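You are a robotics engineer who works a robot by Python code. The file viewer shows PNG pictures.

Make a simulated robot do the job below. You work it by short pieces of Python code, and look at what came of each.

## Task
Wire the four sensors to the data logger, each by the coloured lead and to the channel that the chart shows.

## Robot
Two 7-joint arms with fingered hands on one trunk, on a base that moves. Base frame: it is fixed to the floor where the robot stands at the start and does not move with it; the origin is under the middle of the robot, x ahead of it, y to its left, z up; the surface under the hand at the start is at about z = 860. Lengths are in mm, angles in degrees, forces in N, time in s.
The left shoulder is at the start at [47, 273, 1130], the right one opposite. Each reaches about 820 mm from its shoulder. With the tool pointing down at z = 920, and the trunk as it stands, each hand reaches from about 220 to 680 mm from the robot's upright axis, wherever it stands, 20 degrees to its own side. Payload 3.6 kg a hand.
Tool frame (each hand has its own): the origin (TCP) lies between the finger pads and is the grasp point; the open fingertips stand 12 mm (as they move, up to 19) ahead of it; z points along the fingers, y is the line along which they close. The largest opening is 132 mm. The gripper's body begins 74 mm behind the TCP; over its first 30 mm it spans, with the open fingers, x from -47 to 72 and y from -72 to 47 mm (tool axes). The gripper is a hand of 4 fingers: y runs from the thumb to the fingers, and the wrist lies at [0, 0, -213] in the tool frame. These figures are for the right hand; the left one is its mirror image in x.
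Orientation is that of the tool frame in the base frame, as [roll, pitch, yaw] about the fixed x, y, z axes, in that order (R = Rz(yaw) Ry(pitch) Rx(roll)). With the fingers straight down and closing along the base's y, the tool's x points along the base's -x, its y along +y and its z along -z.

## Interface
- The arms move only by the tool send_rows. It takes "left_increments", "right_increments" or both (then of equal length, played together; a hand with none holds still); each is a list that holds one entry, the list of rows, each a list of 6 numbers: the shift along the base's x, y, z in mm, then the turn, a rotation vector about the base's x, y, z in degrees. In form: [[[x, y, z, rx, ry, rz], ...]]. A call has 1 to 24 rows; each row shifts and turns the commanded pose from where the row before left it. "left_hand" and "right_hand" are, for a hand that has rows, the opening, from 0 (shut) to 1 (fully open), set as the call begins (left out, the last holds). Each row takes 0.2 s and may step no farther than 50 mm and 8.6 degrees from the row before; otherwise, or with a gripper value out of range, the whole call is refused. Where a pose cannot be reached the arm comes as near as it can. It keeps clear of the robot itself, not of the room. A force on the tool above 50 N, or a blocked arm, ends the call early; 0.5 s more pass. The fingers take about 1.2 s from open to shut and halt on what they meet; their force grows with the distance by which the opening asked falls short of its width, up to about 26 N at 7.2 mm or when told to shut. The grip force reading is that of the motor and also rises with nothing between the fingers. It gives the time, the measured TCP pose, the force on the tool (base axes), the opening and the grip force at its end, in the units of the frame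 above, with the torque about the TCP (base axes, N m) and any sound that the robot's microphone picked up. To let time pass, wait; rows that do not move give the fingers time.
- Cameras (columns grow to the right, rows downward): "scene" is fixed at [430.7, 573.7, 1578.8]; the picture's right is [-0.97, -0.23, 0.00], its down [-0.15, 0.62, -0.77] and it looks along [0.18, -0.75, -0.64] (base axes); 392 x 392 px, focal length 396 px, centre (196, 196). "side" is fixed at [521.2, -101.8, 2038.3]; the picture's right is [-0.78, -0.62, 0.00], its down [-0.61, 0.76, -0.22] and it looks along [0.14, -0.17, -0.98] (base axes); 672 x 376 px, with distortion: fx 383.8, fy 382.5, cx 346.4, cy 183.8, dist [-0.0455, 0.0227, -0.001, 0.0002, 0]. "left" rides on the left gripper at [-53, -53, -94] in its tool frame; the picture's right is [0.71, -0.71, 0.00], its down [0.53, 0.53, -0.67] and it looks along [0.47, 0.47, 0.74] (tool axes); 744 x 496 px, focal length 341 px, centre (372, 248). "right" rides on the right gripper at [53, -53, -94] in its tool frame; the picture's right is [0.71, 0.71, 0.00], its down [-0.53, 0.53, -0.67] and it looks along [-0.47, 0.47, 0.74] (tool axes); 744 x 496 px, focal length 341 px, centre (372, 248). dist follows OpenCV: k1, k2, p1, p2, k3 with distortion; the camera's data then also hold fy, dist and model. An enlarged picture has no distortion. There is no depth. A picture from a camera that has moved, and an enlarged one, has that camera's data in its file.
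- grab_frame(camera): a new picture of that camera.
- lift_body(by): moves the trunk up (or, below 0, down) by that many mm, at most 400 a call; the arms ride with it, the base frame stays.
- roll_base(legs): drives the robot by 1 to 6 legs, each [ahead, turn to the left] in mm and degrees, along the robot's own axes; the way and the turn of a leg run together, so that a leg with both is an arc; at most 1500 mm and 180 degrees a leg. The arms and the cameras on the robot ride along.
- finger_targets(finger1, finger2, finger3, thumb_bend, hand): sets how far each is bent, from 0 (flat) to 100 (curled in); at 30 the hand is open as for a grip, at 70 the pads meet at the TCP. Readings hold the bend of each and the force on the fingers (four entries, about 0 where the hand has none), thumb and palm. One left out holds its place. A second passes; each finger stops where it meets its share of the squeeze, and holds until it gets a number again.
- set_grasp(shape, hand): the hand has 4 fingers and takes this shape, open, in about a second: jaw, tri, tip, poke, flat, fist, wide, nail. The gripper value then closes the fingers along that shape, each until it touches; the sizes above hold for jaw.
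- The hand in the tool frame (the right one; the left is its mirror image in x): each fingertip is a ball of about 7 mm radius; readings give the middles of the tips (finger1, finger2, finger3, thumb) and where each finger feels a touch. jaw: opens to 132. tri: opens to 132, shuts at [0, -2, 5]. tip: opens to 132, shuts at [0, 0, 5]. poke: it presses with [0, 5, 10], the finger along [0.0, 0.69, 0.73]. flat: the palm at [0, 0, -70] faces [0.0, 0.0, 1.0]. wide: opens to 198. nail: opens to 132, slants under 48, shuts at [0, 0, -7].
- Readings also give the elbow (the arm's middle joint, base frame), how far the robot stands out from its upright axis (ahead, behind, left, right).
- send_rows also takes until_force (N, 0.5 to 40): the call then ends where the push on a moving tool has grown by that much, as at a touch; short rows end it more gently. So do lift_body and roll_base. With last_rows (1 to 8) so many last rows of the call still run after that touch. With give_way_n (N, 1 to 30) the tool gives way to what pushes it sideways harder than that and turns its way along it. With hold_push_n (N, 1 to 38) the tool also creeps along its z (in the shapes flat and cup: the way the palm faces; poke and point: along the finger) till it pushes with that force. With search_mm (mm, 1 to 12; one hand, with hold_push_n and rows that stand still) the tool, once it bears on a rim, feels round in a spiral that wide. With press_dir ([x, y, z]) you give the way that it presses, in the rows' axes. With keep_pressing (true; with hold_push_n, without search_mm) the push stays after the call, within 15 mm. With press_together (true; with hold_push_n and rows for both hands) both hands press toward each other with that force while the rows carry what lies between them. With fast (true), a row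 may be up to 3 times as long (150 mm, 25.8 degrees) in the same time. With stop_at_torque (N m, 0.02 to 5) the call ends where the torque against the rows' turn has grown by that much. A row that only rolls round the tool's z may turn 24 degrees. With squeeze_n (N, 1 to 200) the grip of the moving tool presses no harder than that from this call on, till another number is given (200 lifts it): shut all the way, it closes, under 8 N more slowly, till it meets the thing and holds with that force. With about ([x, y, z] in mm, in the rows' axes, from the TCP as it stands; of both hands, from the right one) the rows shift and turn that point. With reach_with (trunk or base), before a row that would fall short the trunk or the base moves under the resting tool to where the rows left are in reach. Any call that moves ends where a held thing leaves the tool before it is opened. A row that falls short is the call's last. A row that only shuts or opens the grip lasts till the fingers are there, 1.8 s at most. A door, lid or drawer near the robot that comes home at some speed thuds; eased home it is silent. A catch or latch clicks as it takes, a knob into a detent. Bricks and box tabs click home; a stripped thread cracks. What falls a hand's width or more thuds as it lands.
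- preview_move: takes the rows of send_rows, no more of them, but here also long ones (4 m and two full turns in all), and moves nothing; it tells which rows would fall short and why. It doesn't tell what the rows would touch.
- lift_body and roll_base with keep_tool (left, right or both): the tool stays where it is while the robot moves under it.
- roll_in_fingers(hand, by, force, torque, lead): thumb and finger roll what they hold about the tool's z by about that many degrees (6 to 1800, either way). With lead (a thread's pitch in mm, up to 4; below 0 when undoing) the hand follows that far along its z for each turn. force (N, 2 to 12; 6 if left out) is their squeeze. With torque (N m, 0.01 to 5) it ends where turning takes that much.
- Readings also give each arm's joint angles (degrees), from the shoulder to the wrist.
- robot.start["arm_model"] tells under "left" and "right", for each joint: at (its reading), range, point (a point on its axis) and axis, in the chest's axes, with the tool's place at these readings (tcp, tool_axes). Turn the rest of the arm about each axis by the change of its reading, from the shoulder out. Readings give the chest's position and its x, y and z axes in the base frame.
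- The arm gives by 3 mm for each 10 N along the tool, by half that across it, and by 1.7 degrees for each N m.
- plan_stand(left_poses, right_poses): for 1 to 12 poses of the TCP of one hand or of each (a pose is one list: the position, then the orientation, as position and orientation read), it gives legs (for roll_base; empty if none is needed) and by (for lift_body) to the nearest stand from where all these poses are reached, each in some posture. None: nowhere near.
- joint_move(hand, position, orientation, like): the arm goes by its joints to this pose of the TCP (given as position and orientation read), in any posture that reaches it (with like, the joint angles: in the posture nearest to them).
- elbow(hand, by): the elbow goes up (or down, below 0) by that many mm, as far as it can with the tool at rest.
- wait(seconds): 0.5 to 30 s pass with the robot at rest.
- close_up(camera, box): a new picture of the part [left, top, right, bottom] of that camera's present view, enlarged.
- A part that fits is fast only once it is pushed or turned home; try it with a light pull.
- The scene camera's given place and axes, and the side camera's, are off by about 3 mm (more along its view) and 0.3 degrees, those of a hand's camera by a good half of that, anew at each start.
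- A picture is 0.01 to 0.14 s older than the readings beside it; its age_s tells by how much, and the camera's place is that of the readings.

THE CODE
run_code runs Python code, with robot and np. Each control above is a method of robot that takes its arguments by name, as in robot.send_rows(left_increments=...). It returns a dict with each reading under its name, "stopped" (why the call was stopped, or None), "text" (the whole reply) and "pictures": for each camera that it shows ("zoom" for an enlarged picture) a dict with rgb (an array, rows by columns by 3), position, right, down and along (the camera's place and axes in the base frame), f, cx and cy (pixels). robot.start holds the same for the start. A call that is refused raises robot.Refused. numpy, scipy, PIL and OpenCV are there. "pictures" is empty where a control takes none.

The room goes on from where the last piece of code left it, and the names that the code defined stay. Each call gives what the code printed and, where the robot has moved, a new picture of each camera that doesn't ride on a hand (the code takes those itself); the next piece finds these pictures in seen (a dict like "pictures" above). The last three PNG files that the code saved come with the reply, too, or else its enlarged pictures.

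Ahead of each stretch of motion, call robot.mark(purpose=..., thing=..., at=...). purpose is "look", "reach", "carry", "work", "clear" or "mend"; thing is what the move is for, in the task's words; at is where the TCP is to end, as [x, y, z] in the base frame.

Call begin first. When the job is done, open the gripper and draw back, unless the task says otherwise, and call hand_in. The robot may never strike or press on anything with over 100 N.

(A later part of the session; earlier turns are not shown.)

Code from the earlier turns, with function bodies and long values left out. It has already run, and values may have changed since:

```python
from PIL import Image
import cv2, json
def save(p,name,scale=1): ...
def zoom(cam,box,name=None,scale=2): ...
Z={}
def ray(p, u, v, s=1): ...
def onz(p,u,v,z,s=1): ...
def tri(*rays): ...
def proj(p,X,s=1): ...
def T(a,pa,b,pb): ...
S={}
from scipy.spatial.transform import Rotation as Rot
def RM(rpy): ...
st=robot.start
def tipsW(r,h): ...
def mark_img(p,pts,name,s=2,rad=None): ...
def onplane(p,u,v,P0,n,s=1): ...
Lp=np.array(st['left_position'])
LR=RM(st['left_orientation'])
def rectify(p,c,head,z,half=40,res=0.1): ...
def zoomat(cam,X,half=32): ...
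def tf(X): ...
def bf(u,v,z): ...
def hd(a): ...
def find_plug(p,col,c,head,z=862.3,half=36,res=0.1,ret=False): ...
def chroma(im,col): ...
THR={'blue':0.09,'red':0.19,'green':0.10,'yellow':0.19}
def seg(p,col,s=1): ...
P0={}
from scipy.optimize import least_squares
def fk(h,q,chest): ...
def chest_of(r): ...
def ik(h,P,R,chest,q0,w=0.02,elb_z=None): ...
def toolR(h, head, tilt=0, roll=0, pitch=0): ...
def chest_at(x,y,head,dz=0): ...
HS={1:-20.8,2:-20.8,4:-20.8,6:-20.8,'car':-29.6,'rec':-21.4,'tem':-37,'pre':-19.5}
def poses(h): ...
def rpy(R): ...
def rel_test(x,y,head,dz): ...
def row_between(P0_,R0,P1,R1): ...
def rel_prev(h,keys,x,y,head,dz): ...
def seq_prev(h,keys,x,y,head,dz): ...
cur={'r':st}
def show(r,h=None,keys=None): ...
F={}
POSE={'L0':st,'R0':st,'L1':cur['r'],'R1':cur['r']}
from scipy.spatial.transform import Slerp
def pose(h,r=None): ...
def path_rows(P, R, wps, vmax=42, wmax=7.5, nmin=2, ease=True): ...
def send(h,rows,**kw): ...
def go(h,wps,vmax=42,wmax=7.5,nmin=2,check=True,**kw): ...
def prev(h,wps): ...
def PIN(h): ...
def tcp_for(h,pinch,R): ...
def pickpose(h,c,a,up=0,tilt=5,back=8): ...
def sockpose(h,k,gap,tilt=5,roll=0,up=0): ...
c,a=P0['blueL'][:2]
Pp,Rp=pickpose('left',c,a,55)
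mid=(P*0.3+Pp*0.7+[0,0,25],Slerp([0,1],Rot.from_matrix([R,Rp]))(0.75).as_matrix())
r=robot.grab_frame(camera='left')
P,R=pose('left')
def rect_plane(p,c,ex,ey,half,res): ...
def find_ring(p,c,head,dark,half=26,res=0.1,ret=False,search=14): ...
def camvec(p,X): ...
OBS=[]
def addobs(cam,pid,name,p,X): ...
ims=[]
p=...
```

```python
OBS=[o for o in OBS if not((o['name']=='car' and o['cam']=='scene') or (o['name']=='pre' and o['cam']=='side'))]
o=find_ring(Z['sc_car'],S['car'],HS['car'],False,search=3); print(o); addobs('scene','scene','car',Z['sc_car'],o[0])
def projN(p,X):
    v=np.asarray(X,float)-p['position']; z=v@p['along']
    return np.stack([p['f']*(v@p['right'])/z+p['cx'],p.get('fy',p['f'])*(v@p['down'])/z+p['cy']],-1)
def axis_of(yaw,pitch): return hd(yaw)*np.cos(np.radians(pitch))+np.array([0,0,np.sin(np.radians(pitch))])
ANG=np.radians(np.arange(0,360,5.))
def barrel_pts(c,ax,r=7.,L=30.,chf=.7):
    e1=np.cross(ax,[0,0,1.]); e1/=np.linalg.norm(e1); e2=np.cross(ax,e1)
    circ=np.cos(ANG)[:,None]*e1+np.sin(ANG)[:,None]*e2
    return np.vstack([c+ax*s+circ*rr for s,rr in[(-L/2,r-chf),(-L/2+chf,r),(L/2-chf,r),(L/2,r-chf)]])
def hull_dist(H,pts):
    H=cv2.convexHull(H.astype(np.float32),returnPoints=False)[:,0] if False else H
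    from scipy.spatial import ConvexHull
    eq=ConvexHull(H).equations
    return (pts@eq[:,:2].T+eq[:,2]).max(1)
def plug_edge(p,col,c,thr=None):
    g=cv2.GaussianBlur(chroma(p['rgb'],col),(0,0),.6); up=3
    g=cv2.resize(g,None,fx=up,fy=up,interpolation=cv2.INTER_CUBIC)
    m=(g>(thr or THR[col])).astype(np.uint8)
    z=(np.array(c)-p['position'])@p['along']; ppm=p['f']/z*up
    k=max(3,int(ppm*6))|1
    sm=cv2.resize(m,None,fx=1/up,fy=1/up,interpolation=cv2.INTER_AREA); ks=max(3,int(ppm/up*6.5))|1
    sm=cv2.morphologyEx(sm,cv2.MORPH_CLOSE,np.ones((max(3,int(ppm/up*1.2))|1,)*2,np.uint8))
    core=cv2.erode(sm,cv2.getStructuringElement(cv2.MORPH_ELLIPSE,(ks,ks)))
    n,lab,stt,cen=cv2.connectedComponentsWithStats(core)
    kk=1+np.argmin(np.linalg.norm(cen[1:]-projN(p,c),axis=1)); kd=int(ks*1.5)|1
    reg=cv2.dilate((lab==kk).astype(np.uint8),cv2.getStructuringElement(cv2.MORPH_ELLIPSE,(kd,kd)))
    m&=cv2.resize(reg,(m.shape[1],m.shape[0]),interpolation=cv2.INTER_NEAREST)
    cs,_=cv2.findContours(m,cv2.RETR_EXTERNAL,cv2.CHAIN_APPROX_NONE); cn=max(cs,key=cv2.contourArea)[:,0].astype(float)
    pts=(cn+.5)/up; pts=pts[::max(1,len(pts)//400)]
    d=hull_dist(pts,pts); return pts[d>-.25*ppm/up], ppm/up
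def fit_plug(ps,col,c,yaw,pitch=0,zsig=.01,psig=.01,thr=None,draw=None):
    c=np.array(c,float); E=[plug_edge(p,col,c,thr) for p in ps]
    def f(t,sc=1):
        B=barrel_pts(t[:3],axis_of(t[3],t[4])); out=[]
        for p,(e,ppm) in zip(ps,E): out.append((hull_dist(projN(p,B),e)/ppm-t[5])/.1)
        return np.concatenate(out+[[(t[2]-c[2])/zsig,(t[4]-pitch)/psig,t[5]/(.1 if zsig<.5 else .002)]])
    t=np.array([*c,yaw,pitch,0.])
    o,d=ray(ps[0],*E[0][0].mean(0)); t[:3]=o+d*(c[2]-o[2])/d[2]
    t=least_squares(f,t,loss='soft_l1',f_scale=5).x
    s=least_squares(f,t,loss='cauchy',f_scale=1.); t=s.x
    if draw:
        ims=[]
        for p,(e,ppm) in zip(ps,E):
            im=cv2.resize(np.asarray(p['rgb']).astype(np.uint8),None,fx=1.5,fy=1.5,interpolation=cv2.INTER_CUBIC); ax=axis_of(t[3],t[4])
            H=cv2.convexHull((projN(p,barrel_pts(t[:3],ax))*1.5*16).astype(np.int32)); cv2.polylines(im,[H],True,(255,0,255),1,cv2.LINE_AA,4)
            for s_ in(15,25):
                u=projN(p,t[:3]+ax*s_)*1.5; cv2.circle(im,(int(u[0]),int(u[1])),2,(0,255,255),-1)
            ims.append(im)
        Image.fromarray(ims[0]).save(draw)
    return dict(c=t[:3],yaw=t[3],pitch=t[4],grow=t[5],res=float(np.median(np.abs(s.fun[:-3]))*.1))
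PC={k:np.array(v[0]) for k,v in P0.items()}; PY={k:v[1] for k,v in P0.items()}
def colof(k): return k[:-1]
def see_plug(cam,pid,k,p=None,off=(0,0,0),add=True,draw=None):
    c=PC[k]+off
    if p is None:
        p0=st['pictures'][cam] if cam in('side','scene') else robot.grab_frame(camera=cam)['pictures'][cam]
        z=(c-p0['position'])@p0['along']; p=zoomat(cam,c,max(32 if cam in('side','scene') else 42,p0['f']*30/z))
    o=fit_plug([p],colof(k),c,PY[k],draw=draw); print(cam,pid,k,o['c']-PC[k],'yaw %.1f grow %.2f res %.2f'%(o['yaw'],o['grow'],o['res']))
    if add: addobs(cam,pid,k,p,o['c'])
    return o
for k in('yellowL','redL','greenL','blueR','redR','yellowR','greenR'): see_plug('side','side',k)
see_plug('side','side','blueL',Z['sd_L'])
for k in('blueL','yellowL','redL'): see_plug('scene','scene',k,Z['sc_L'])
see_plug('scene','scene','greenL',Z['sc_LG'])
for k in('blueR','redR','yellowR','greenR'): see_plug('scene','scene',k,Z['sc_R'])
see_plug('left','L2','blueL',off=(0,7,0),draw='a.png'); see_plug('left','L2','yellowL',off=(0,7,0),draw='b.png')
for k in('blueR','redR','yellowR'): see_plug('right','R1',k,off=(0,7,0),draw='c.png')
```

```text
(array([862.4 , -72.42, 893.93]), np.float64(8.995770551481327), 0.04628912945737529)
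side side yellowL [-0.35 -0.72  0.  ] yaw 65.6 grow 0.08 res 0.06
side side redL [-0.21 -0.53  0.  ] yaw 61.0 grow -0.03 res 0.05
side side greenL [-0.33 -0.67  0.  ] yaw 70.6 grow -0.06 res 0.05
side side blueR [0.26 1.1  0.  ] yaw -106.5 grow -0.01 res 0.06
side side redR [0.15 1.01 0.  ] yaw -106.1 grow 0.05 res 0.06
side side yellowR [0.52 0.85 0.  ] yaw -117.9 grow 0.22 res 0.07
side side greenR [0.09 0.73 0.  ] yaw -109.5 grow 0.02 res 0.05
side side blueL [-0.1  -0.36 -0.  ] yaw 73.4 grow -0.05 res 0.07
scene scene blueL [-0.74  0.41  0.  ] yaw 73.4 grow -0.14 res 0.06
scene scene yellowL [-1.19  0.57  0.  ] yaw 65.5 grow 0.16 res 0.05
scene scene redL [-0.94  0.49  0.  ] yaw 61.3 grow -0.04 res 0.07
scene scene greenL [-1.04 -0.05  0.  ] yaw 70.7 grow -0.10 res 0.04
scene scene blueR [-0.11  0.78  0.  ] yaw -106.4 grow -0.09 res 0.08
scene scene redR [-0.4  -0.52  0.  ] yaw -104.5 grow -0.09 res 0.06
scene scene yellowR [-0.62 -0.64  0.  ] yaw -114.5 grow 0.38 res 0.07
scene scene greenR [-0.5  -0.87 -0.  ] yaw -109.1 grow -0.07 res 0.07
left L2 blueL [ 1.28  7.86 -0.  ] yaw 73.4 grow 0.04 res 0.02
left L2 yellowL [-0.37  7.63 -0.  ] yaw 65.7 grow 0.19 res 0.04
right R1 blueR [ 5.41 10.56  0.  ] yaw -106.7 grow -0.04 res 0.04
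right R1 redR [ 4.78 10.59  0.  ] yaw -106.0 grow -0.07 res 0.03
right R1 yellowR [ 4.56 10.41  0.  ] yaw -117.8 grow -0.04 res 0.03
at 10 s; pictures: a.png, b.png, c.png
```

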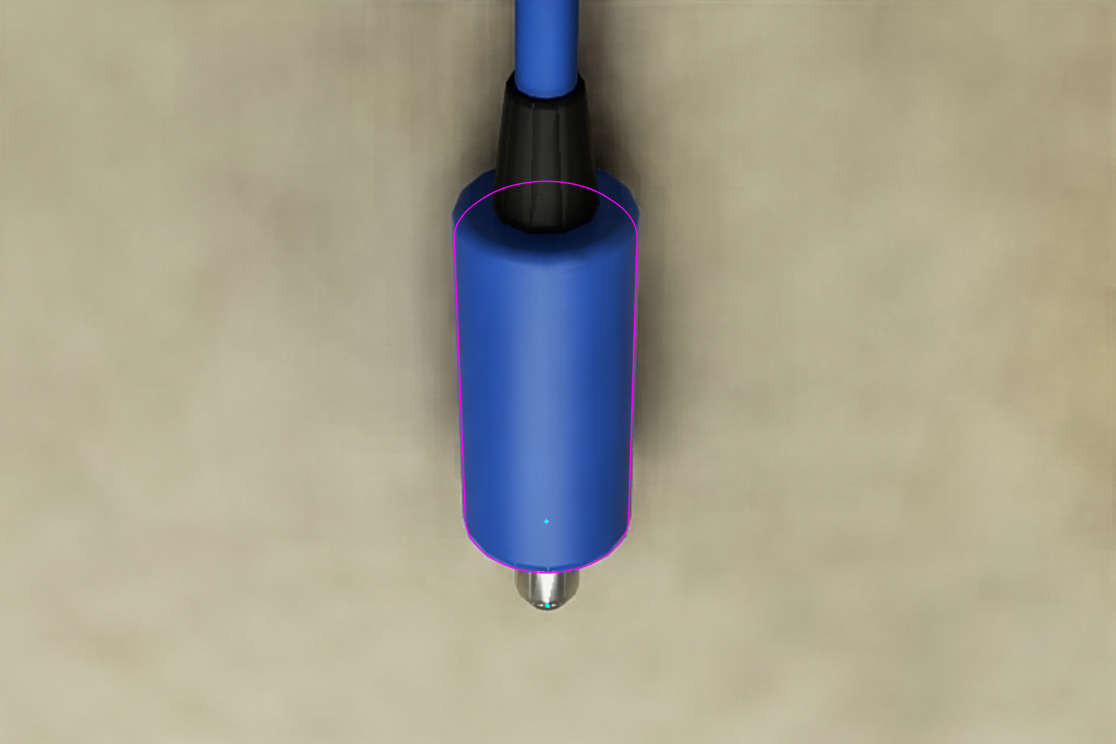

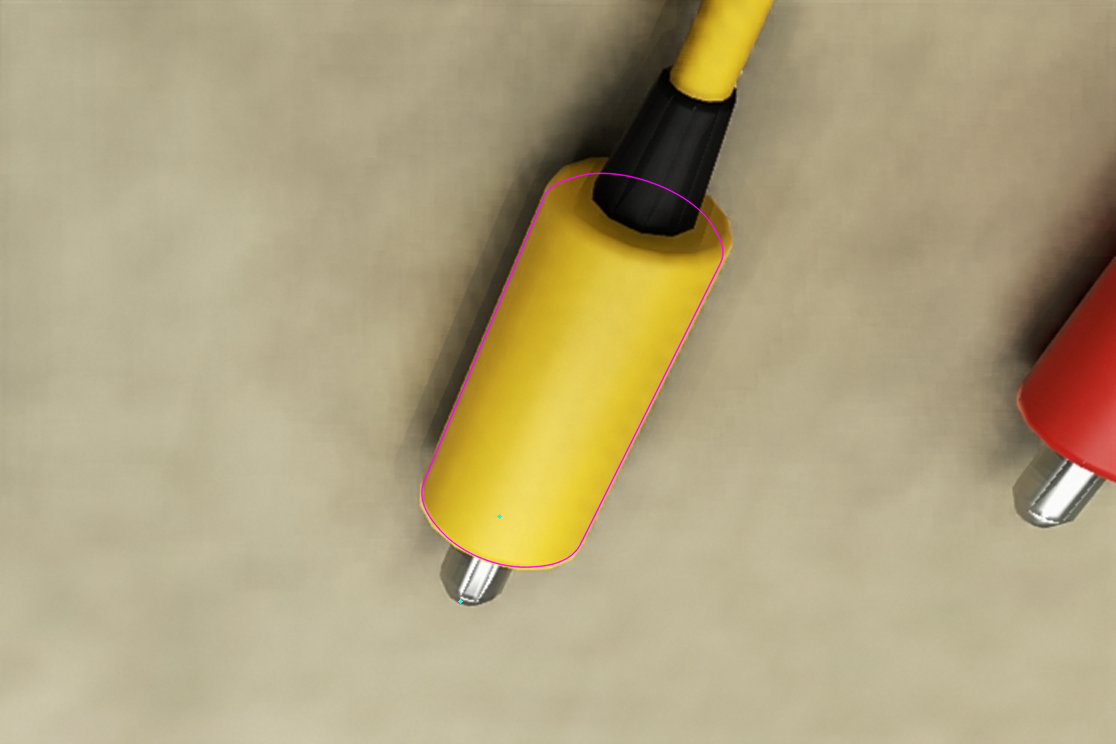

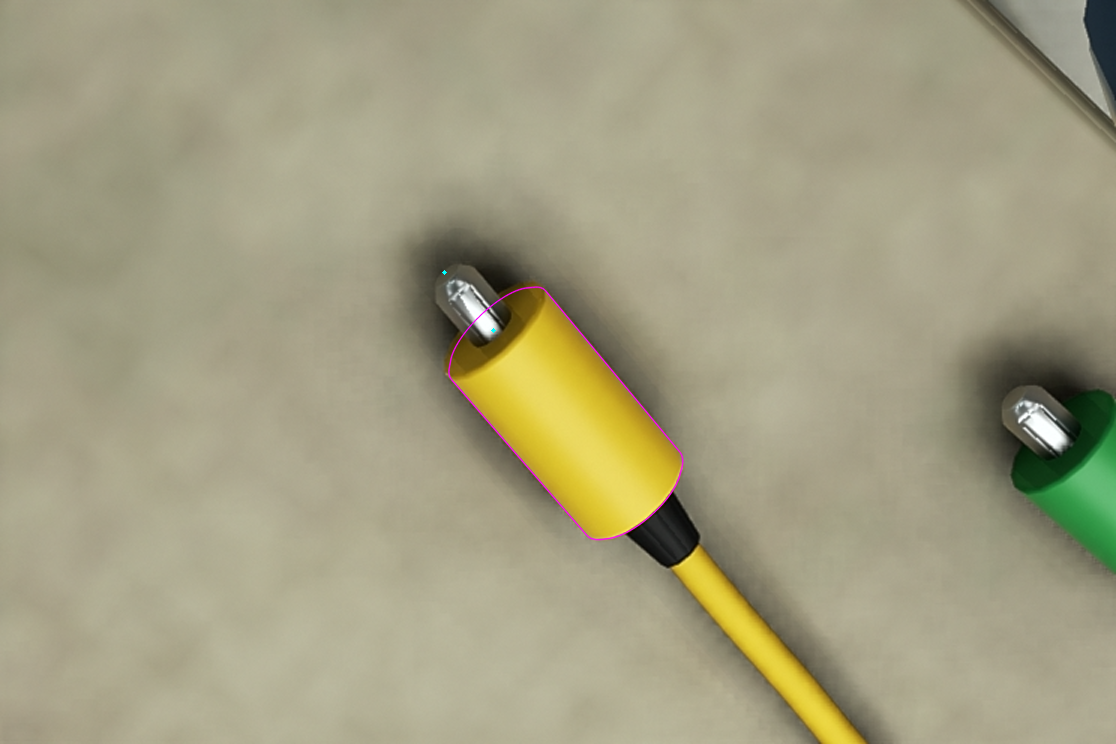

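```python
def fit_free(ps,col,c,yaw):
    E=[plug_edge(p,col,c) for p in ps]
    def f(t):
        B=barrel_pts(t[:3],axis_of(t[3],t[4]),t[5],t[6],t[7]); out=[]
        for i,(p,(e,ppm)) in enumerate(zip(ps,E)):
            pp=projN(p,B)+(t[8:10]*ppm if i else 0)
            out.append(hull_dist(pp,e)/ppm/.1)
        return np.concatenate(out+[[(t[7]-.7)/.1],t[8:10]/.5])
    s=least_squares(f,[*c,yaw,0,7,31,.7,0,0],loss='soft_l1'); s=least_squares(f,s.x,loss='cauchy'); return s.x
for k in('blueL','yellowL','redL'): print(k,fit_free([Z['sc_L'],Z['sd_L']],colof(k),PC[k],PY[k]))
print(fit_free([Z['sc_LG'],Z['sd_L']],'green',PC['greenL'],PY['greenL']))
for k in('blueR','redR'): print(k,fit_free([Z['sc_R'],Z['sd_R']],colof(k),PC[k],PY[k]))
```

```text
blueL [833.45  84.01 860.68  73.32  -0.28   6.88  29.9    0.27  -0.31   0.21]
yellowL [755.08 131.23 904.12  65.36  -0.19   6.74  28.97   1.05  16.01 -38.02]
redL [728.3  107.85 860.95  61.04  -0.35   6.97  31.25   1.3   -0.51   0.02]
[695.97 198.62 818.12  70.56  -0.28   7.32  33.08   1.33 -15.1   31.84]
blueR [ 617.2  -637.99  861.96 -106.58    0.      6.97   31.13    1.12   -0.55    0.13]
redR [ 528.61 -774.5   764.72 -105.75   -0.34    7.83   32.      0.07  -54.97   87.82]
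at 10 s; pictures: none, as the robot has not moved
```

```python
BL=31.2
def barrel_pts(c,ax,r=7.,L=BL,chf=1.1):
    e1=np.cross(ax,[0,0,1.]); e1/=np.linalg.norm(e1); e2=np.cross(ax,e1)
    circ=np.cos(ANG)[:,None]*e1+np.sin(ANG)[:,None]*e2
    return np.vstack([c+ax*s+circ*rr for s,rr in[(-L/2,r-chf),(-L/2+chf,r),(L/2-.6,r),(L/2,r-.6)]])
THR['yellow']=0.25
OBS=[o for o in OBS if o['name'] not in PC]
for k in('yellowL','redL','greenL','blueR','redR','yellowR','greenR'): see_plug('side','side',k)
see_plug('side','side','blueL',Z['sd_L'])
for k in('blueL','yellowL','redL'): see_plug('scene','scene',k,Z['sc_L'])
see_plug('scene','scene','greenL',Z['sc_LG'])
for k in('blueR','redR','yellowR','greenR'): see_plug('scene','scene',k,Z['sc_R'])
see_plug('left','L2','blueL',off=(0,7,0),draw='a.png'); see_plug('left','L2','yellowL',off=(0,7,0))
for k in('blueR','redR','yellowR'): see_plug('right','R1',k,off=(5,10,0))
ims=[]
for k in('pre','tem','rec'):
    p=zoomat('right',S[k]+[4,9,0],42); o,im=find_ring(p,S[k]+[4,9,0],HS[k],False,ret=True); print(k,o[0]-S[k],o[1:]); addobs('right','R1',k,p,o[0]); ims.append(im)
# coarser sightings from the whole pictures taken earlier
COARSE=[]
for pid,cam,ks in[('R0','right',['rec',1,2,4,5]),('L1','left',[3,4,5])]:
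    for k in ks:
        try:
            o,im=find_ring(F[pid],S[k]+[3,7,0],HS[k],isinstance(k,int),ret=True); print(pid,k,o[0]-S[k],o[1:]); ims.append(im); COARSE.append((cam,pid,k,o))
        except Exception as e: print(pid,k,e)
ims=[cv2.resize(i,(208,208),interpolation=cv2.INTER_AREA) for i in ims]
while len(ims)%6: ims.append(np.zeros_like(ims[0]))
Image.fromarray(np.vstack([np.hstack(ims[i:i+6]) for i in range(0,len(ims),6)])).save('b.png')
```

```text
side side yellowL [-0.28 -0.62 -0.  ] yaw 65.3 grow -0.32 res 0.07
side side redL [-0.48 -1.03 -0.  ] yaw 61.0 grow -0.05 res 0.05
side side greenL [-0.53 -1.23 -0.  ] yaw 70.6 grow -0.07 res 0.05
side side blueR [ 0.41  1.59 -0.  ] yaw -106.5 grow -0.05 res 0.05
side side redR [ 0.27  1.4  -0.  ] yaw -106.1 grow 0.01 res 0.06
side side yellowR [ 0.62  1.09 -0.  ] yaw -117.8 grow -0.29 res 0.07
side side greenR [ 0.25  1.2  -0.  ] yaw -109.5 grow -0.01 res 0.05
side side blueL [-0.13 -0.48 -0.  ] yaw 73.4 grow -0.06 res 0.08
scene scene blueL [-0.77  0.31  0.  ] yaw 73.5 grow -0.16 res 0.05
scene scene yellowL [-1.23  0.53 -0.  ] yaw 65.4 grow -0.18 res 0.06
scene scene redL [-1.09  0.18 -0.  ] yaw 61.3 grow -0.08 res 0.05
scene scene greenL [-1.05 -0.08 -0.  ] yaw 70.7 grow -0.12 res 0.04
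scene scene blueR [-0.04  1.01  0.  ] yaw -105.3 grow -0.08 res 0.08
scene scene redR [-0.33 -0.26 -0.  ] yaw -103.8 grow -0.09 res 0.06
scene scene yellowR [ 0.4   1.52 -0.  ] yaw -117.6 grow -0.15 res 0.08
scene scene greenR [-0.76 -1.66  0.  ] yaw -106.7 grow -0.06 res 0.06
left L2 blueL [ 1.19  7.54 -0.  ] yaw 73.4 grow 0.04 res 0.03
left L2 yellowL [ 1.15  1.22 -0.  ] yaw 65.8 grow -3.80 res 0.07
right R1 blueR [ 5.38 10.5  -0.  ] yaw -106.8 grow -0.05 res 0.04
right R1 redR [ 4.71 10.36  0.  ] yaw -106.1 grow -0.08 res 0.03
right R1 yellowR [ 4.53 18.81 -0.  ] yaw -117.6 grow -4.76 res 0.06
pre [3.21 6.78 2.31] (np.float64(8.978730987785024), 0.02982839320563624)
tem [3.38 8.17 2.04] (np.float64(9.000957377268048), 0.04664637187417853)
rec [3.71 8.26 2.17] (np.float64(8.933413168140207), 0.07406765817321137)
R0 rec [2.46 5.63 1.41] (np.float64(8.56785332008173), 0.13736261338262423)
R0 1 [2.89 6.72 2.39] (np.float64(9.207322760852835), 0.28739040746377054)
R0 2 [2.97 6.92 2.65] (np.float64(8.98898692830002), 0.26705426039283253)
R0 4 [2.75 6.34 2.59] (np.float64(9.365077250192831), 0.35543707426736937)
R0 5 [2.61 5.98 2.36] (np.float64(9.199622564373081), 0.23589695843774638)
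L1 3 [1.26 2.42 1.28] (np.float64(8.781108043911564), 0.4476070728029935)
L1 4 [1.65 3.44 0.11] (np.float64(8.79953835486883), 0.561632109947162)
L1 5 [ 1.64  3.41 -0.59] (np.float64(8.087991297305964), 0.7444093056942087)
at 10 s; pictures: a.png, b.png
```

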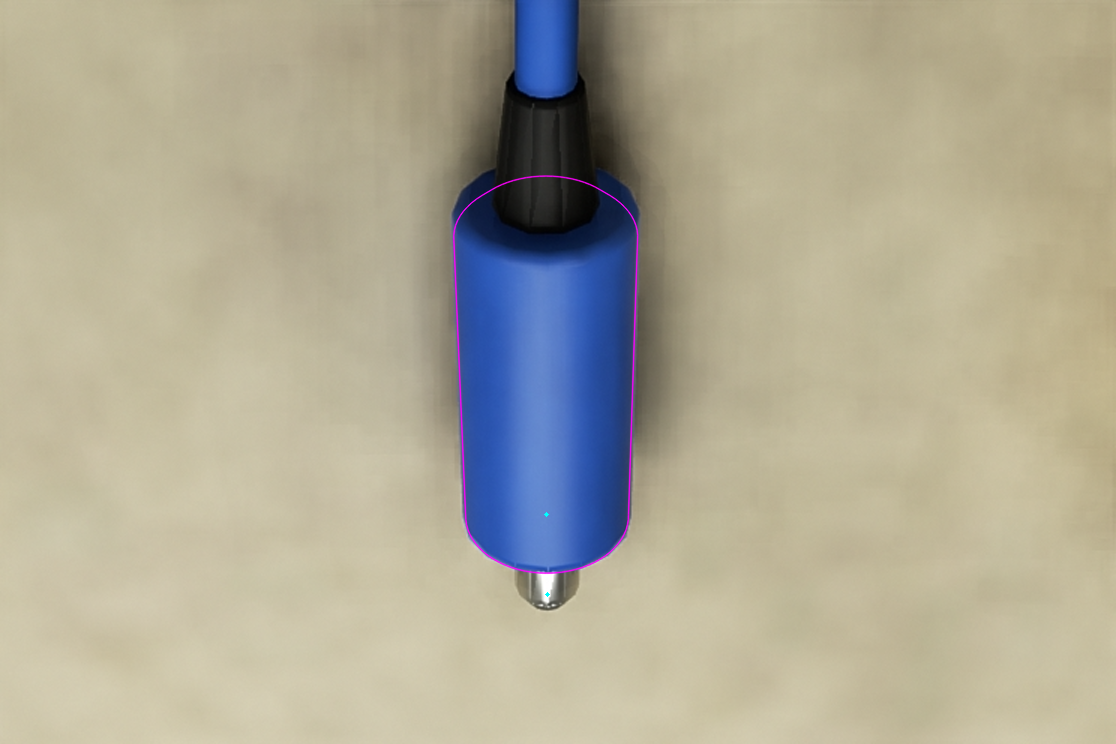

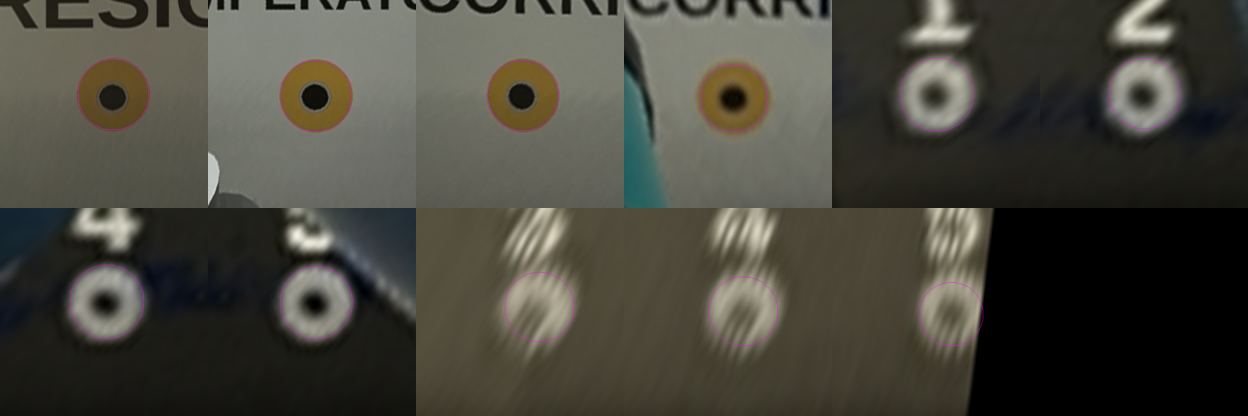

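```python
_pe=plug_edge
THR['yellow']=0.19
def plug_edge(p,col,c,thr=None):
    if thr is None:
        e,ppm=_pe(p,col,c,THR[col]); g=chroma(p['rgb'],col)
        m=np.zeros(g.shape,np.uint8); cv2.fillConvexPoly(m,cv2.convexHull(e.astype(np.int32)),1)
        K=lambda mm: cv2.getStructuringElement(cv2.MORPH_ELLIPSE,(max(3,int(2*mm*ppm))|1,)*2)
        ins=(cv2.erode(m,K(.5))>0)&~(cv2.erode(m,K(2))>0); out=(cv2.dilate(m,K(2.5))>0)&~(cv2.dilate(m,K(1))>0)
        thr=np.median(g[out])+.4*(np.median(g[ins])-np.median(g[out]))
    return _pe(p,col,c,thr)
def bpts(c,ax,L,c1,c2,r=7):
    e1=np.cross(ax,[0,0,1.]); e1/=np.linalg.norm(e1); e2=np.cross(ax,e1)
    circ=np.cos(ANG)[:,None]*e1+np.sin(ANG)[:,None]*e2
    return np.vstack([c+ax*s+circ*rr for s,rr in[(-L/2,r-c1),(-L/2+c1,r),(L/2-c2,r),(L/2,r-c2)]])
for cam,k,off in[('left','blueL',(1,7,0)),('left','yellowL',(0,7,0)),('right','redR',(5,10,0)),('right','blueR',(5,10,0)),('right','yellowR',(5,10,0))]:
    c=PC[k]+off; p=zoomat(cam,c,60 if cam=='left' else 42); e,ppm=plug_edge(p,colof(k),c)
    f=lambda t: np.concatenate([hull_dist(projN(p,bpts(t[:3],hd(t[3]),*t[4:7])),e)/ppm/.1,(t[5:7]-.7)/.3])
    s=least_squares(f,[*c,PY[k],32,.7,.7],loss='soft_l1'); s=least_squares(f,s.x,loss='cauchy'); print(cam,k,s.x,np.median(np.abs(s.fun))*.1)
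```

```text
left blueL [834.68  92.88 862.04  73.37  28.97  -0.07   0.71] 0.01910538299673392
left yellowL [776.72 108.77 865.32  65.81  28.62  -0.11   0.63] 0.03423370409346259
right redR [ 524.82 -600.29  856.34 -106.07   31.13    1.27   -0.05] 0.025665620378136324
right blueR [ 625.84 -626.71  857.95 -106.8    31.37    1.49    0.23] 0.045949547177076056
right yellowR [ 441.94 -556.14  863.79 -117.77   31.49    1.62    0.66] 0.03667622461600272
at 10 s; pictures: 188_zoom.png, 190_zoom.png, 192_zoom.png
```

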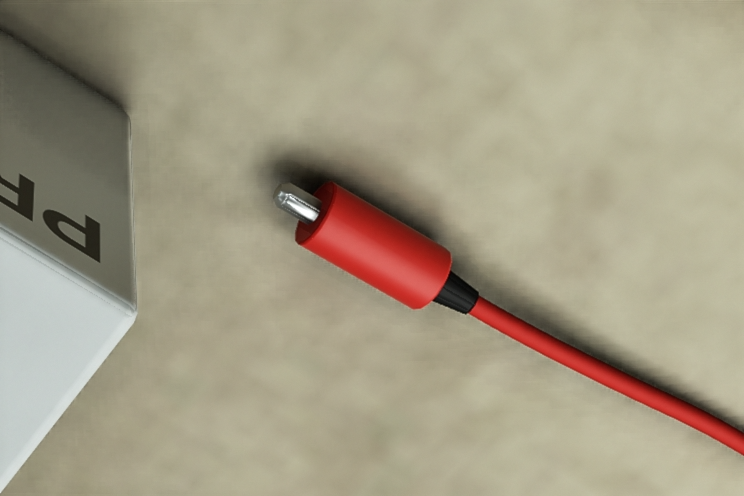

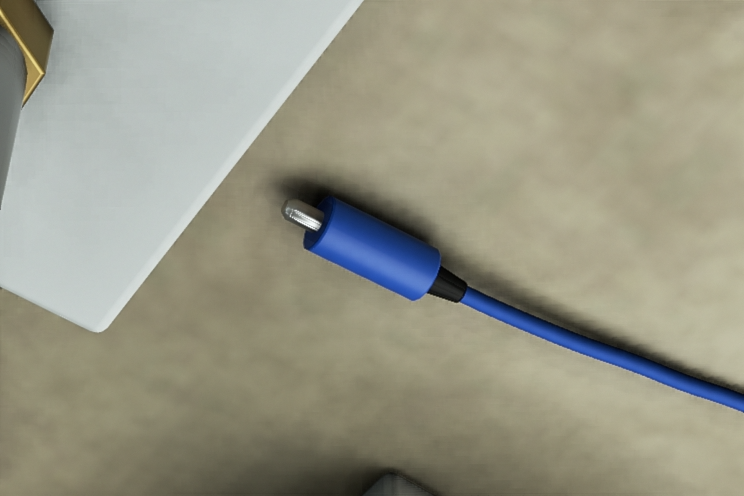

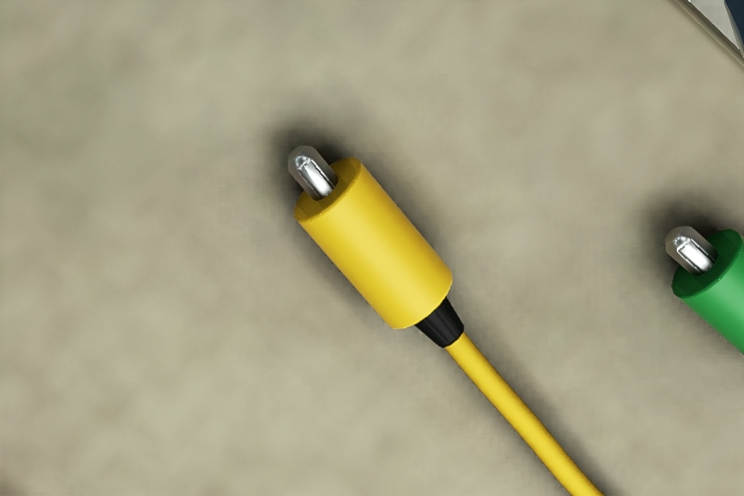

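```python
def _pe(p,col,c,thr):
    g=cv2.GaussianBlur(chroma(p['rgb'],col),(0,0),.6); up=3
    z=(np.array(c)-p['position'])@p['along']; ppm=p['f']/z
    K=lambda mm: cv2.getStructuringElement(cv2.MORPH_ELLIPSE,(max(3,int(2*mm*ppm))|1,)*2)
    sm=cv2.morphologyEx((g>thr).astype(np.uint8),cv2.MORPH_CLOSE,K(.5))
    n,lab,stt,cen=cv2.connectedComponentsWithStats(cv2.erode(sm,K(3.3)))
    kk=1+np.argmin(np.linalg.norm(cen[1:]-projN(p,c),axis=1))
    reg=cv2.dilate((lab==kk).astype(np.uint8),K(10))
    g=cv2.resize(g,None,fx=up,fy=up,interpolation=cv2.INTER_CUBIC)
    m=(g>thr).astype(np.uint8)&cv2.resize(reg,(g.shape[1],g.shape[0]),interpolation=cv2.INTER_NEAREST)
    m=cv2.morphologyEx(m,cv2.MORPH_OPEN,cv2.getStructuringElement(cv2.MORPH_ELLIPSE,(max(3,int(ppm*up*.7))|1,)*2))
    cs,_=cv2.findContours(m,cv2.RETR_EXTERNAL,cv2.CHAIN_APPROX_NONE); cn=max(cs,key=cv2.contourArea)[:,0].astype(float)
    pts=(cn+.5)/up; pts=pts[::max(1,len(pts)//400)]
    d=hull_dist(pts,pts); return pts[d>-.25*ppm], ppm
for cam,k,off in[('left','blueL',(1,7,0)),('left','yellowL',(0,7,0)),('right','redR',(5,10,0)),('right','blueR',(5,10,0)),('right','yellowR',(5,10,0))]:
    c=PC[k]+off; p=zoomat(cam,c,60 if cam=='left' else 42); e,ppm=plug_edge(p,colof(k),c)
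    f=lambda t: np.concatenate([hull_dist(projN(p,bpts(t[:3],hd(t[3]),*t[4:7])),e)/ppm/.1,(t[5:7]-.7)/.3])
    s=least_squares(f,[*c,PY[k],32,.7,.7],loss='soft_l1'); s=least_squares(f,s.x,loss='cauchy'); print(cam,k,s.x,np.median(np.abs(s.fun))*.1)
    if k=='blueL':
        im=np.array(p['rgb']).copy()
        for u in e: cv2.circle(im,(int(u[0]),int(u[1])),1,(255,0,255),-1)
        Image.fromarray(im).save('a.png')
```

```text
left blueL [834.1   90.97 862.85  73.34  31.56   0.69   0.75] 0.02288748984228246
left yellowL [776.5  106.69 866.63  65.76  30.51   0.61   0.72] 0.0338943888574282
right redR [ 524.08 -600.76  857.86 -106.05   31.03    1.27    0.03] 0.027773581260899724
right blueR [ 625.69 -626.74  858.16 -106.81   31.35    1.5     0.23] 0.033638248252985926
right yellowR [ 441.98 -556.08  863.61 -117.77   31.48    1.6     0.64] 0.03523074543389594
at 10 s; pictures: a.png
```

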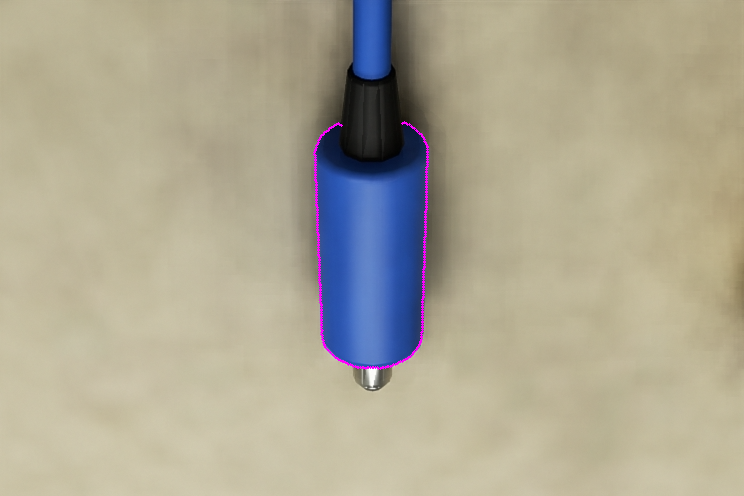

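```python
BL=31.3
def barrel_pts(c,ax,r=7.,L=BL,chf=1.): return bpts(c,ax,L,chf,.6,r)
OBS=[o for o in OBS if o['name'] not in PC]
import io,contextlib
for k in('yellowL','redL','greenL','blueR','redR','yellowR','greenR'): see_plug('side','side',k)
see_plug('side','side','blueL',Z['sd_L'])
for k in('blueL','yellowL','redL'): see_plug('scene','scene',k,Z['sc_L'])
see_plug('scene','scene','greenL',Z['sc_LG'])
for k in('blueR','redR','yellowR','greenR'): see_plug('scene','scene',k,zoomat('scene',PC[k]))
see_plug('left','L2','blueL',off=(0,7,0)); see_plug('left','L2','yellowL',off=(0,7,0))
for k in('blueR','redR','yellowR'): see_plug('right','R1',k,off=(5,10,0))
for cam,pid,k,o in COARSE:
    addobs(cam,pid,k,F[pid],o[0]); OBS[-1]['sig']=.5
CAMS=['scene','side','left','right']
X0={**{k:S[k] for k in [1,2,3,4,5,6,'car','rec','tem','pre']},**PC}
EXTRA=[]
def solve(verbose=True):
    names=list(dict.fromkeys(o['name'] for o in OBS)); pids=list(dict.fromkeys(o['pid'] for o in OBS if o['cam'] in('left','right')))
    n0=24+6*len(pids)
    def unpack(x): return x[:24].reshape(4,6),x[24:n0].reshape(-1,6),x[n0:-2].reshape(-1,3),x[-2],x[-1]
    def f(x,parts=False):
        cm,pm,X,zt,zs=unpack(x); res=[]
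        Rc=Rot.from_rotvec(np.radians(cm[:,3:])).as_matrix(); Rp=Rot.from_rotvec(np.radians(pm[:,3:])).as_matrix()
        for o in OBS:
            i=CAMS.index(o['cam']); pos=o['pos']+o['R']@cm[i,:3]; R=o['R']@Rc[i]
            if o['pid'] in pids: j=pids.index(o['pid']); pos=pos+pm[j,:3]; R=Rp[j]@R
            v=(X[names.index(o['name'])]-pos)@R; res.append(np.cross(v,o['d'])/o.get('sig',.25 if o['cam'] in('scene','side') else .15))
        pr=[(cm[:2]/[3,3,5,.3,.3,.3]).ravel(),(cm[2:]/[1.7,1.7,2.5,.17,.17,.17]).ravel(),(pm/[.3,.3,.3,.07,.07,.07]).ravel()]
        pr.append([(X[i,2]-zt-7)/.2 if (isinstance(k,str) and k[-1] in 'LR*') else (X[i,2]-zs)/.3 for i,k in enumerate(names)])
        for fn in EXTRA: pr.append(fn(cm,dict(zip(names,X)),zt,zs))
        if parts: return res
        return np.concatenate(res+pr)
    x=np.concatenate([np.zeros(n0),np.array([X0[k] for k in names]).ravel(),[856,895]])
    s=least_squares(f,x,loss='soft_l1',f_scale=2); cm,pm,X,zt,zs=unpack(s.x)
    sd_=np.sqrt(np.diag(np.linalg.inv(s.jac.T@s.jac)))
    global CM,W,ZT,ZS
    CM=dict(zip(CAMS,cm)); W=dict(zip(names,X)); ZT,ZS=zt,zs
    if verbose:
        for i,k in enumerate(CAMS): print(k,cm[i],'+-',sd_[6*i:6*i+6])
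        print('table',round(zt,2),'+-',round(sd_[-2],2),'sockets',round(zs,2))
        for i,k in enumerate(names): print(k,X[i],'+-',sd_[n0+3*i:n0+3*i+3])
        print('worst',sorted([(round(float(np.linalg.norm(r_)),1),o['pid'],str(o['name'])) for r_,o in zip(f(s.x,True),OBS)])[-5:])
solve()
def fix(cam,p):
    q=dict(p); R=np.column_stack([p['right'],p['down'],p['along']]); cm=CM[cam]
    q['position']=np.array(p['position'])+R@cm[:3]; R=R@Rot.from_rotvec(np.radians(cm[3:])).as_matrix()
    q['right'],q['down'],q['along']=R.T; return q
mark_img(fix('side',Z['sdh']),list(tipsW(cur['r'],'left')),'a.png',2,7)
mark_img(fix('scene',Z['hand']),tipsW(st,'left'),'b.png',2.5,7)
```

```text
side side yellowL [-0.57 -1.2  -0.  ] yaw 65.7 grow 0.30 res 0.07
side side redL [-0.5  -1.06 -0.  ] yaw 61.0 grow -0.01 res 0.05
side side greenL [-0.54 -1.26 -0.  ] yaw 70.5 grow -0.00 res 0.05
side side blueR [ 0.42  1.61 -0.  ] yaw -106.5 grow 0.06 res 0.06
side side redR [ 0.29  1.5  -0.  ] yaw -106.1 grow 0.06 res 0.06
side side yellowR [ 0.82  1.34 -0.  ] yaw -117.8 grow 0.43 res 0.08
side side greenR [ 0.27  1.26 -0.  ] yaw -109.5 grow 0.06 res 0.05
side side blueL [-0.28 -0.97 -0.  ] yaw 73.4 grow 0.14 res 0.08
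scene scene blueL [-0.77  0.33 -0.  ] yaw 73.6 grow -0.15 res 0.04
scene scene yellowL [-1.48 -0.04 -0.  ] yaw 65.4 grow 0.39 res 0.07
scene scene redL [-1.06  0.24 -0.  ] yaw 61.3 grow -0.06 res 0.06
scene scene greenL [-1.03 -0.03 -0.  ] yaw 70.7 grow -0.15 res 0.04
scene scene blueR [ 0.02  1.45 -0.  ] yaw -106.0 grow 0.03 res 0.09
scene scene redR [-0.06  0.86 -0.  ] yaw -105.6 grow -0.00 res 0.09
scene scene yellowR [-0.13  0.15  0.  ] yaw -115.7 grow 0.63 res 0.09
scene scene greenR [-47.14  21.26   0.  ] yaw -100.9 grow 61.61 res 12.80
left L2 blueL [0.93 6.66 0.  ] yaw 73.4 grow 0.03 res 0.03
left L2 yellowL [-0.71  6.87  0.  ] yaw 65.7 grow 0.23 res 0.03
right R1 blueR [ 5.38 10.43 -0.  ] yaw -106.9 grow -0.09 res 0.04
right R1 redR [ 4.7  10.31 -0.  ] yaw -106.1 grow -0.09 res 0.03
right R1 yellowR [ 4.51 10.33 -0.  ] yaw -117.8 grow 0.01 res 0.05
scene [-2.91 -0.22  1.95  0.07 -0.05  0.04] +- [1.82 1.82 2.17 0.07 0.08 0.08]
side [-3.71  0.73 -0.16 -0.03 -0.04 -0.05] +- [2.45 2.27 1.94 0.11 0.11 0.08]
left [-0.85 -0.76 -1.13 -0.28  0.01 -0.24] +- [1.28 1.29 1.59 0.19 0.14 0.16]
right [-1.5   1.2   0.02  0.06 -0.01 -0.06] +- [1.34 1.33 1.48 0.1  0.12 0.09]
table 860.18 +- 1.68 sockets 899.84
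1 [ 794.66 -189.07  899.81] +- [1.24 1.18 1.7 ]
2 [ 778.41 -232.14  899.86] +- [1.22 1.15 1.7 ]
3 [ 762.2  -275.16  899.78] +- [1.22 1.13 1.7 ]
4 [ 745.98 -317.97  899.81] +- [1.21 1.11 1.69]
5 [ 729.73 -361.07  899.79] +- [1.2  1.09 1.69]
6 [ 713.5  -403.95  899.86] +- [1.22 1.11 1.7 ]
car [863.   -68.48 899.79] +- [1.31 1.29 1.7 ]
rec [ 713.18 -555.04  899.77] +- [1.3  1.16 1.69]
tem [ 650.19 -764.51  899.89] +- [1.41 1.31 1.71]
pre [ 490.37 -711.16  899.99] +- [1.27 1.21 1.68]
yellowL [776.93 105.14 867.17] +- [1.26 1.43 1.67]
redL [729.75 110.52 867.18] +- [1.24 1.42 1.69]
greenL [682.7  221.71 867.25] +- [1.26 1.56 1.69]
blueR [ 620.15 -630.55  867.19] +- [1.29 1.19 1.7 ]
redR [ 520.64 -605.29  867.21] +- [1.23 1.15 1.69]
yellowR [ 441.87 -559.14  867.24] +- [1.19 1.14 1.68]
greenR [ 416.58 -460.64  866.92] +- [2.39 3.11 1.7 ]
blueL [833.82  86.83 867.26] +- [1.33 1.41 1.7 ]
worst [(0.9, 'scene', 'pre'), (0.9, 'side', 'tem'), (1.0, 'scene', 'yellowL'), (114.7, 'scene', 'greenR'), (114.7, 'side', 'greenR')]
at 10 s; pictures: a.png, b.png
```

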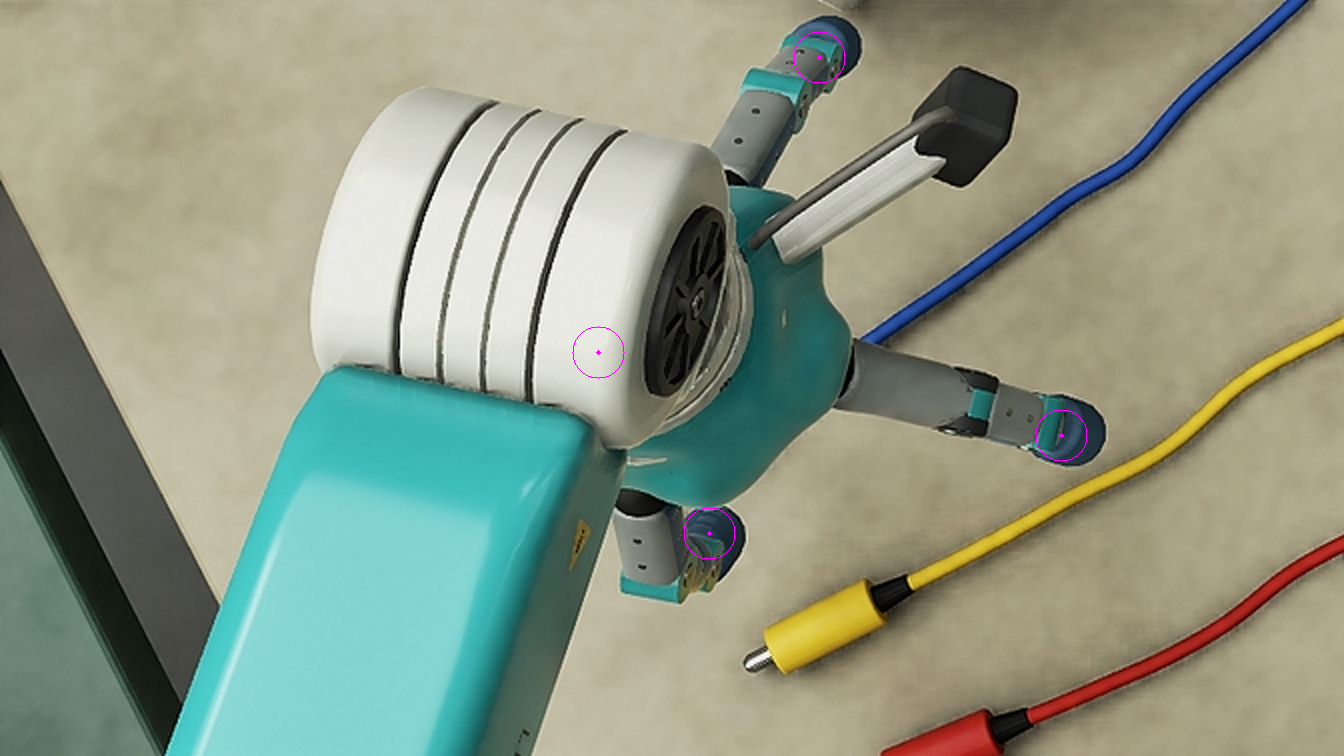

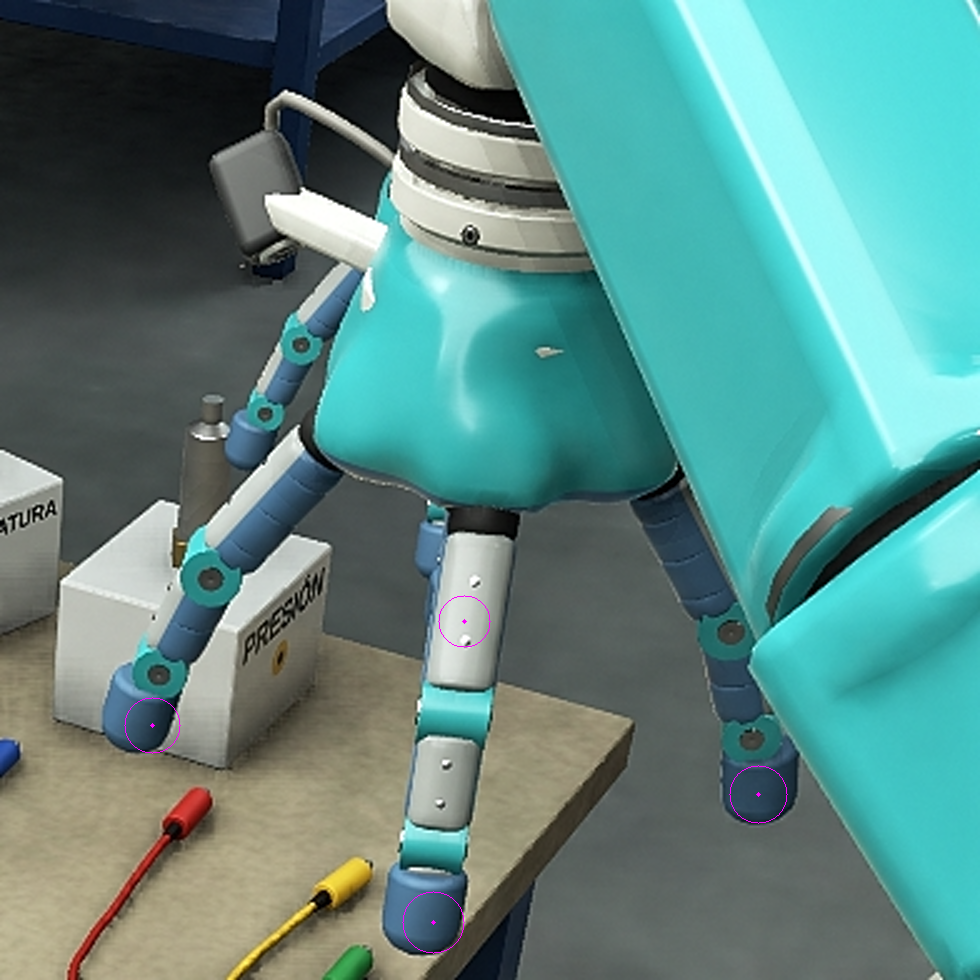

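```python
OBS=[o for o in OBS if not(o['name']=='greenR' and o['cam']=='scene')]
def hand_sym(cm,X,zt,zs):
    p=dict(Z['hand']); R=np.column_stack([p['right'],p['down'],p['along']])
    p['position']=np.array(p['position'])+R@cm[0,:3]; R=R@Rot.from_rotvec(np.radians(cm[0,3:])).as_matrix(); p['right'],p['down'],p['along']=R.T
    g=lambda uv,off:((onplane(p,*uv,Lp+[0,off,0],[0,1,0],2.5)-Lp)@LR)
    return [(g((210,578),9)[0]+g((731,632),9)[0])/2/.6,(g((158,675),8)[0]+g((752,739),8)[0])/2/.6]
EXTRA=[hand_sym]
solve()
r=robot.finger_targets(finger1=8,thumb_bend=0,hand='left'); show(r,'left')
```

```text
scene [ 0.08  0.78 -1.66  0.06 -0.19  0.12] +- [1.12 1.81 2.04 0.07 0.08 0.08]
side [-0.98 -0.13 -2.03 -0.09 -0.18 -0.07] +- [2.11 2.24 1.87 0.11 0.1  0.08]
left [-0.89 -0.29 -0.48 -0.21 -0.   -0.21] +- [1.07 1.25 1.54 0.17 0.14 0.16]
right [-1.41  0.24 -0.2   0.02 -0.02 -0.08] +- [1.32 1.19 1.38 0.1  0.12 0.09]
table 859.08 +- 1.64 sockets 898.88
1 [ 794.99 -188.68  898.87] +- [0.99 1.15 1.66]
2 [ 778.7  -231.87  898.92] +- [0.97 1.13 1.65]
3 [ 762.44 -275.    898.83] +- [0.97 1.11 1.65]
4 [ 746.18 -317.9   898.87] +- [0.96 1.09 1.65]
5 [ 729.9  -361.08  898.85] +- [0.96 1.07 1.65]
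6 [ 713.64 -404.06  898.9 ] +- [0.98 1.09 1.66]
car [863.56 -67.7  898.89] +- [1.08 1.26 1.65]
rec [ 713.35 -555.3   898.86] +- [1.1  1.14 1.65]
tem [ 650.34 -765.13  898.88] +- [1.24 1.3  1.67]
pre [ 490.04 -711.61  898.92] +- [1.06 1.2  1.64]
yellowL [777.09 106.56 866.07] +- [0.97 1.4  1.63]
redL [729.74 111.92 866.04] +- [0.92 1.39 1.65]
greenL [682.41 223.52 866.1 ] +- [0.9  1.52 1.65]
blueR [ 620.2  -630.91  866.08] +- [1.1  1.17 1.66]
redR [ 520.44 -605.59  866.06] +- [1.   1.14 1.65]
yellowR [ 441.48 -559.37  866.06] +- [0.94 1.13 1.64]
greenR [ 433.58 -484.53  866.08] +- [0.92 1.11 1.65]
blueL [834.3   88.16 866.13] +- [1.08 1.38 1.66]
worst [(0.5, 'side', 'yellowR'), (0.6, 'side', 'yellowL'), (0.7, 'L1', '3'), (1.0, 'scene', 'yellowL'), (1.2, 'scene', 'yellowR')]
t 11.3 stopped None
  > left_mean force: [0.13, -0.13, 0.12]
  > right_mean force: [-0.13, 0.3, 0.23]
   position [824.9, 61.6, 927.8]
   orientation [176.5, -3.4, 118.5]
   contact_force [0.0, 0.4, 0.2]
   torque [-0.01, 0.03, 0.0]
   opening 121.0
   grasp_force 0.0
   shape fingers
   bend [8.0, 53.0, 53.0, 7.0]
   finger forces [0.1, 0.1, 0.0, 0.0, 0.0, 0.0]
   fingertips [[-93.6, -1.0, -8.3], [0.2, 35.2, 5.8], [35.0, 0.1, 6.6], [-0.3, -97.6, -12.1]]
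   joint angles [87.4, 95.1, -87.8, 111.2, -81.2, 81.5, -88.7]
   elbow [662.3, 277.3, 1194.2]
at 11 s; pictures: scene, side
```

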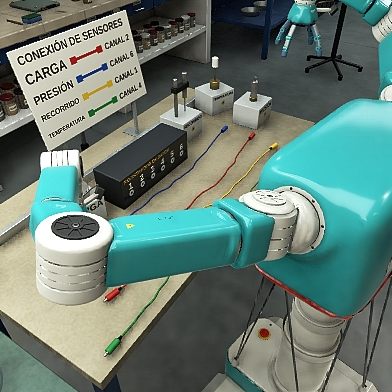

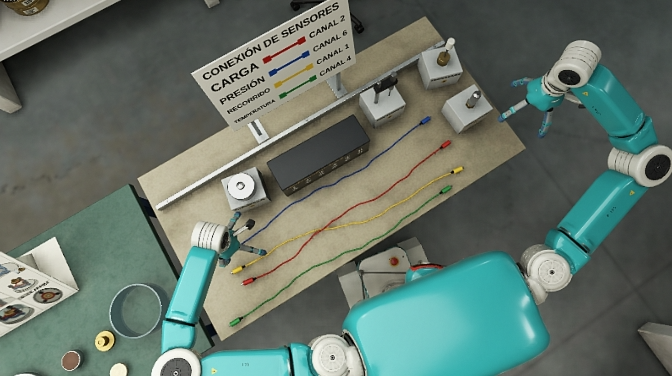

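```python
def PIN(h): return np.array([11. if h=='left' else -11.,11.,5.7])
TILT=9
c,a=W['blueL'],73.4
Pp,Rp=pickpose('left',c,a,7,TILT,9.3)
r=go('left',[(Pp,Rp)],vmax=20,nmin=4); show(r,'left',['position','orientation','contact_force','fingertips','bend']); print(Pp,rpy(Rp))
print(tipsW(r,'left'))
PC.update({k:W[k] for k in PC})
o=see_plug('left','L3','blueL',draw='a.png')
p=robot.grab_frame(camera='left')['pictures']['left']; mark_img(fix('left',p),list(tipsW(r,'left')),'b.png',1.5,7)
p=zoomat('side',tipsW(r,'left')[0],32); mark_img(fix('side',p),list(tipsW(r,'left')),'c.png',1.5,7)
```

```text
t 12.6 stopped None
  > left joints allow a turn about the tool's z of: [80.0, -250.0]
   position [826.4, 62.1, 877.4]
   orientation [173.7, -6.4, 118.7]
   contact_force [-0.3, -0.3, 0.0]
   fingertips [[-93.6, -1.0, -8.3], [0.2, 35.2, 5.8], [35.0, 0.1, 6.6], [-0.3, -97.6, -12.1]]
   bend [8.0, 53.0, 53.0, 7.0]
[827.    63.67 876.33] [173.60980392411287, -6.350819042725543, 118.75488315119857]
[[869.83 -21.2  875.06]
 [857.45  79.57 875.53]
 [810.07  93.64 874.79]
 [740.36  14.49 878.68]]
left L3 blueL [-1.05 -1.63 -0.  ] yaw 73.3 grow -0.23 res 0.03
at 13 s; pictures: scene, side, a.png, b.png, c.png
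```

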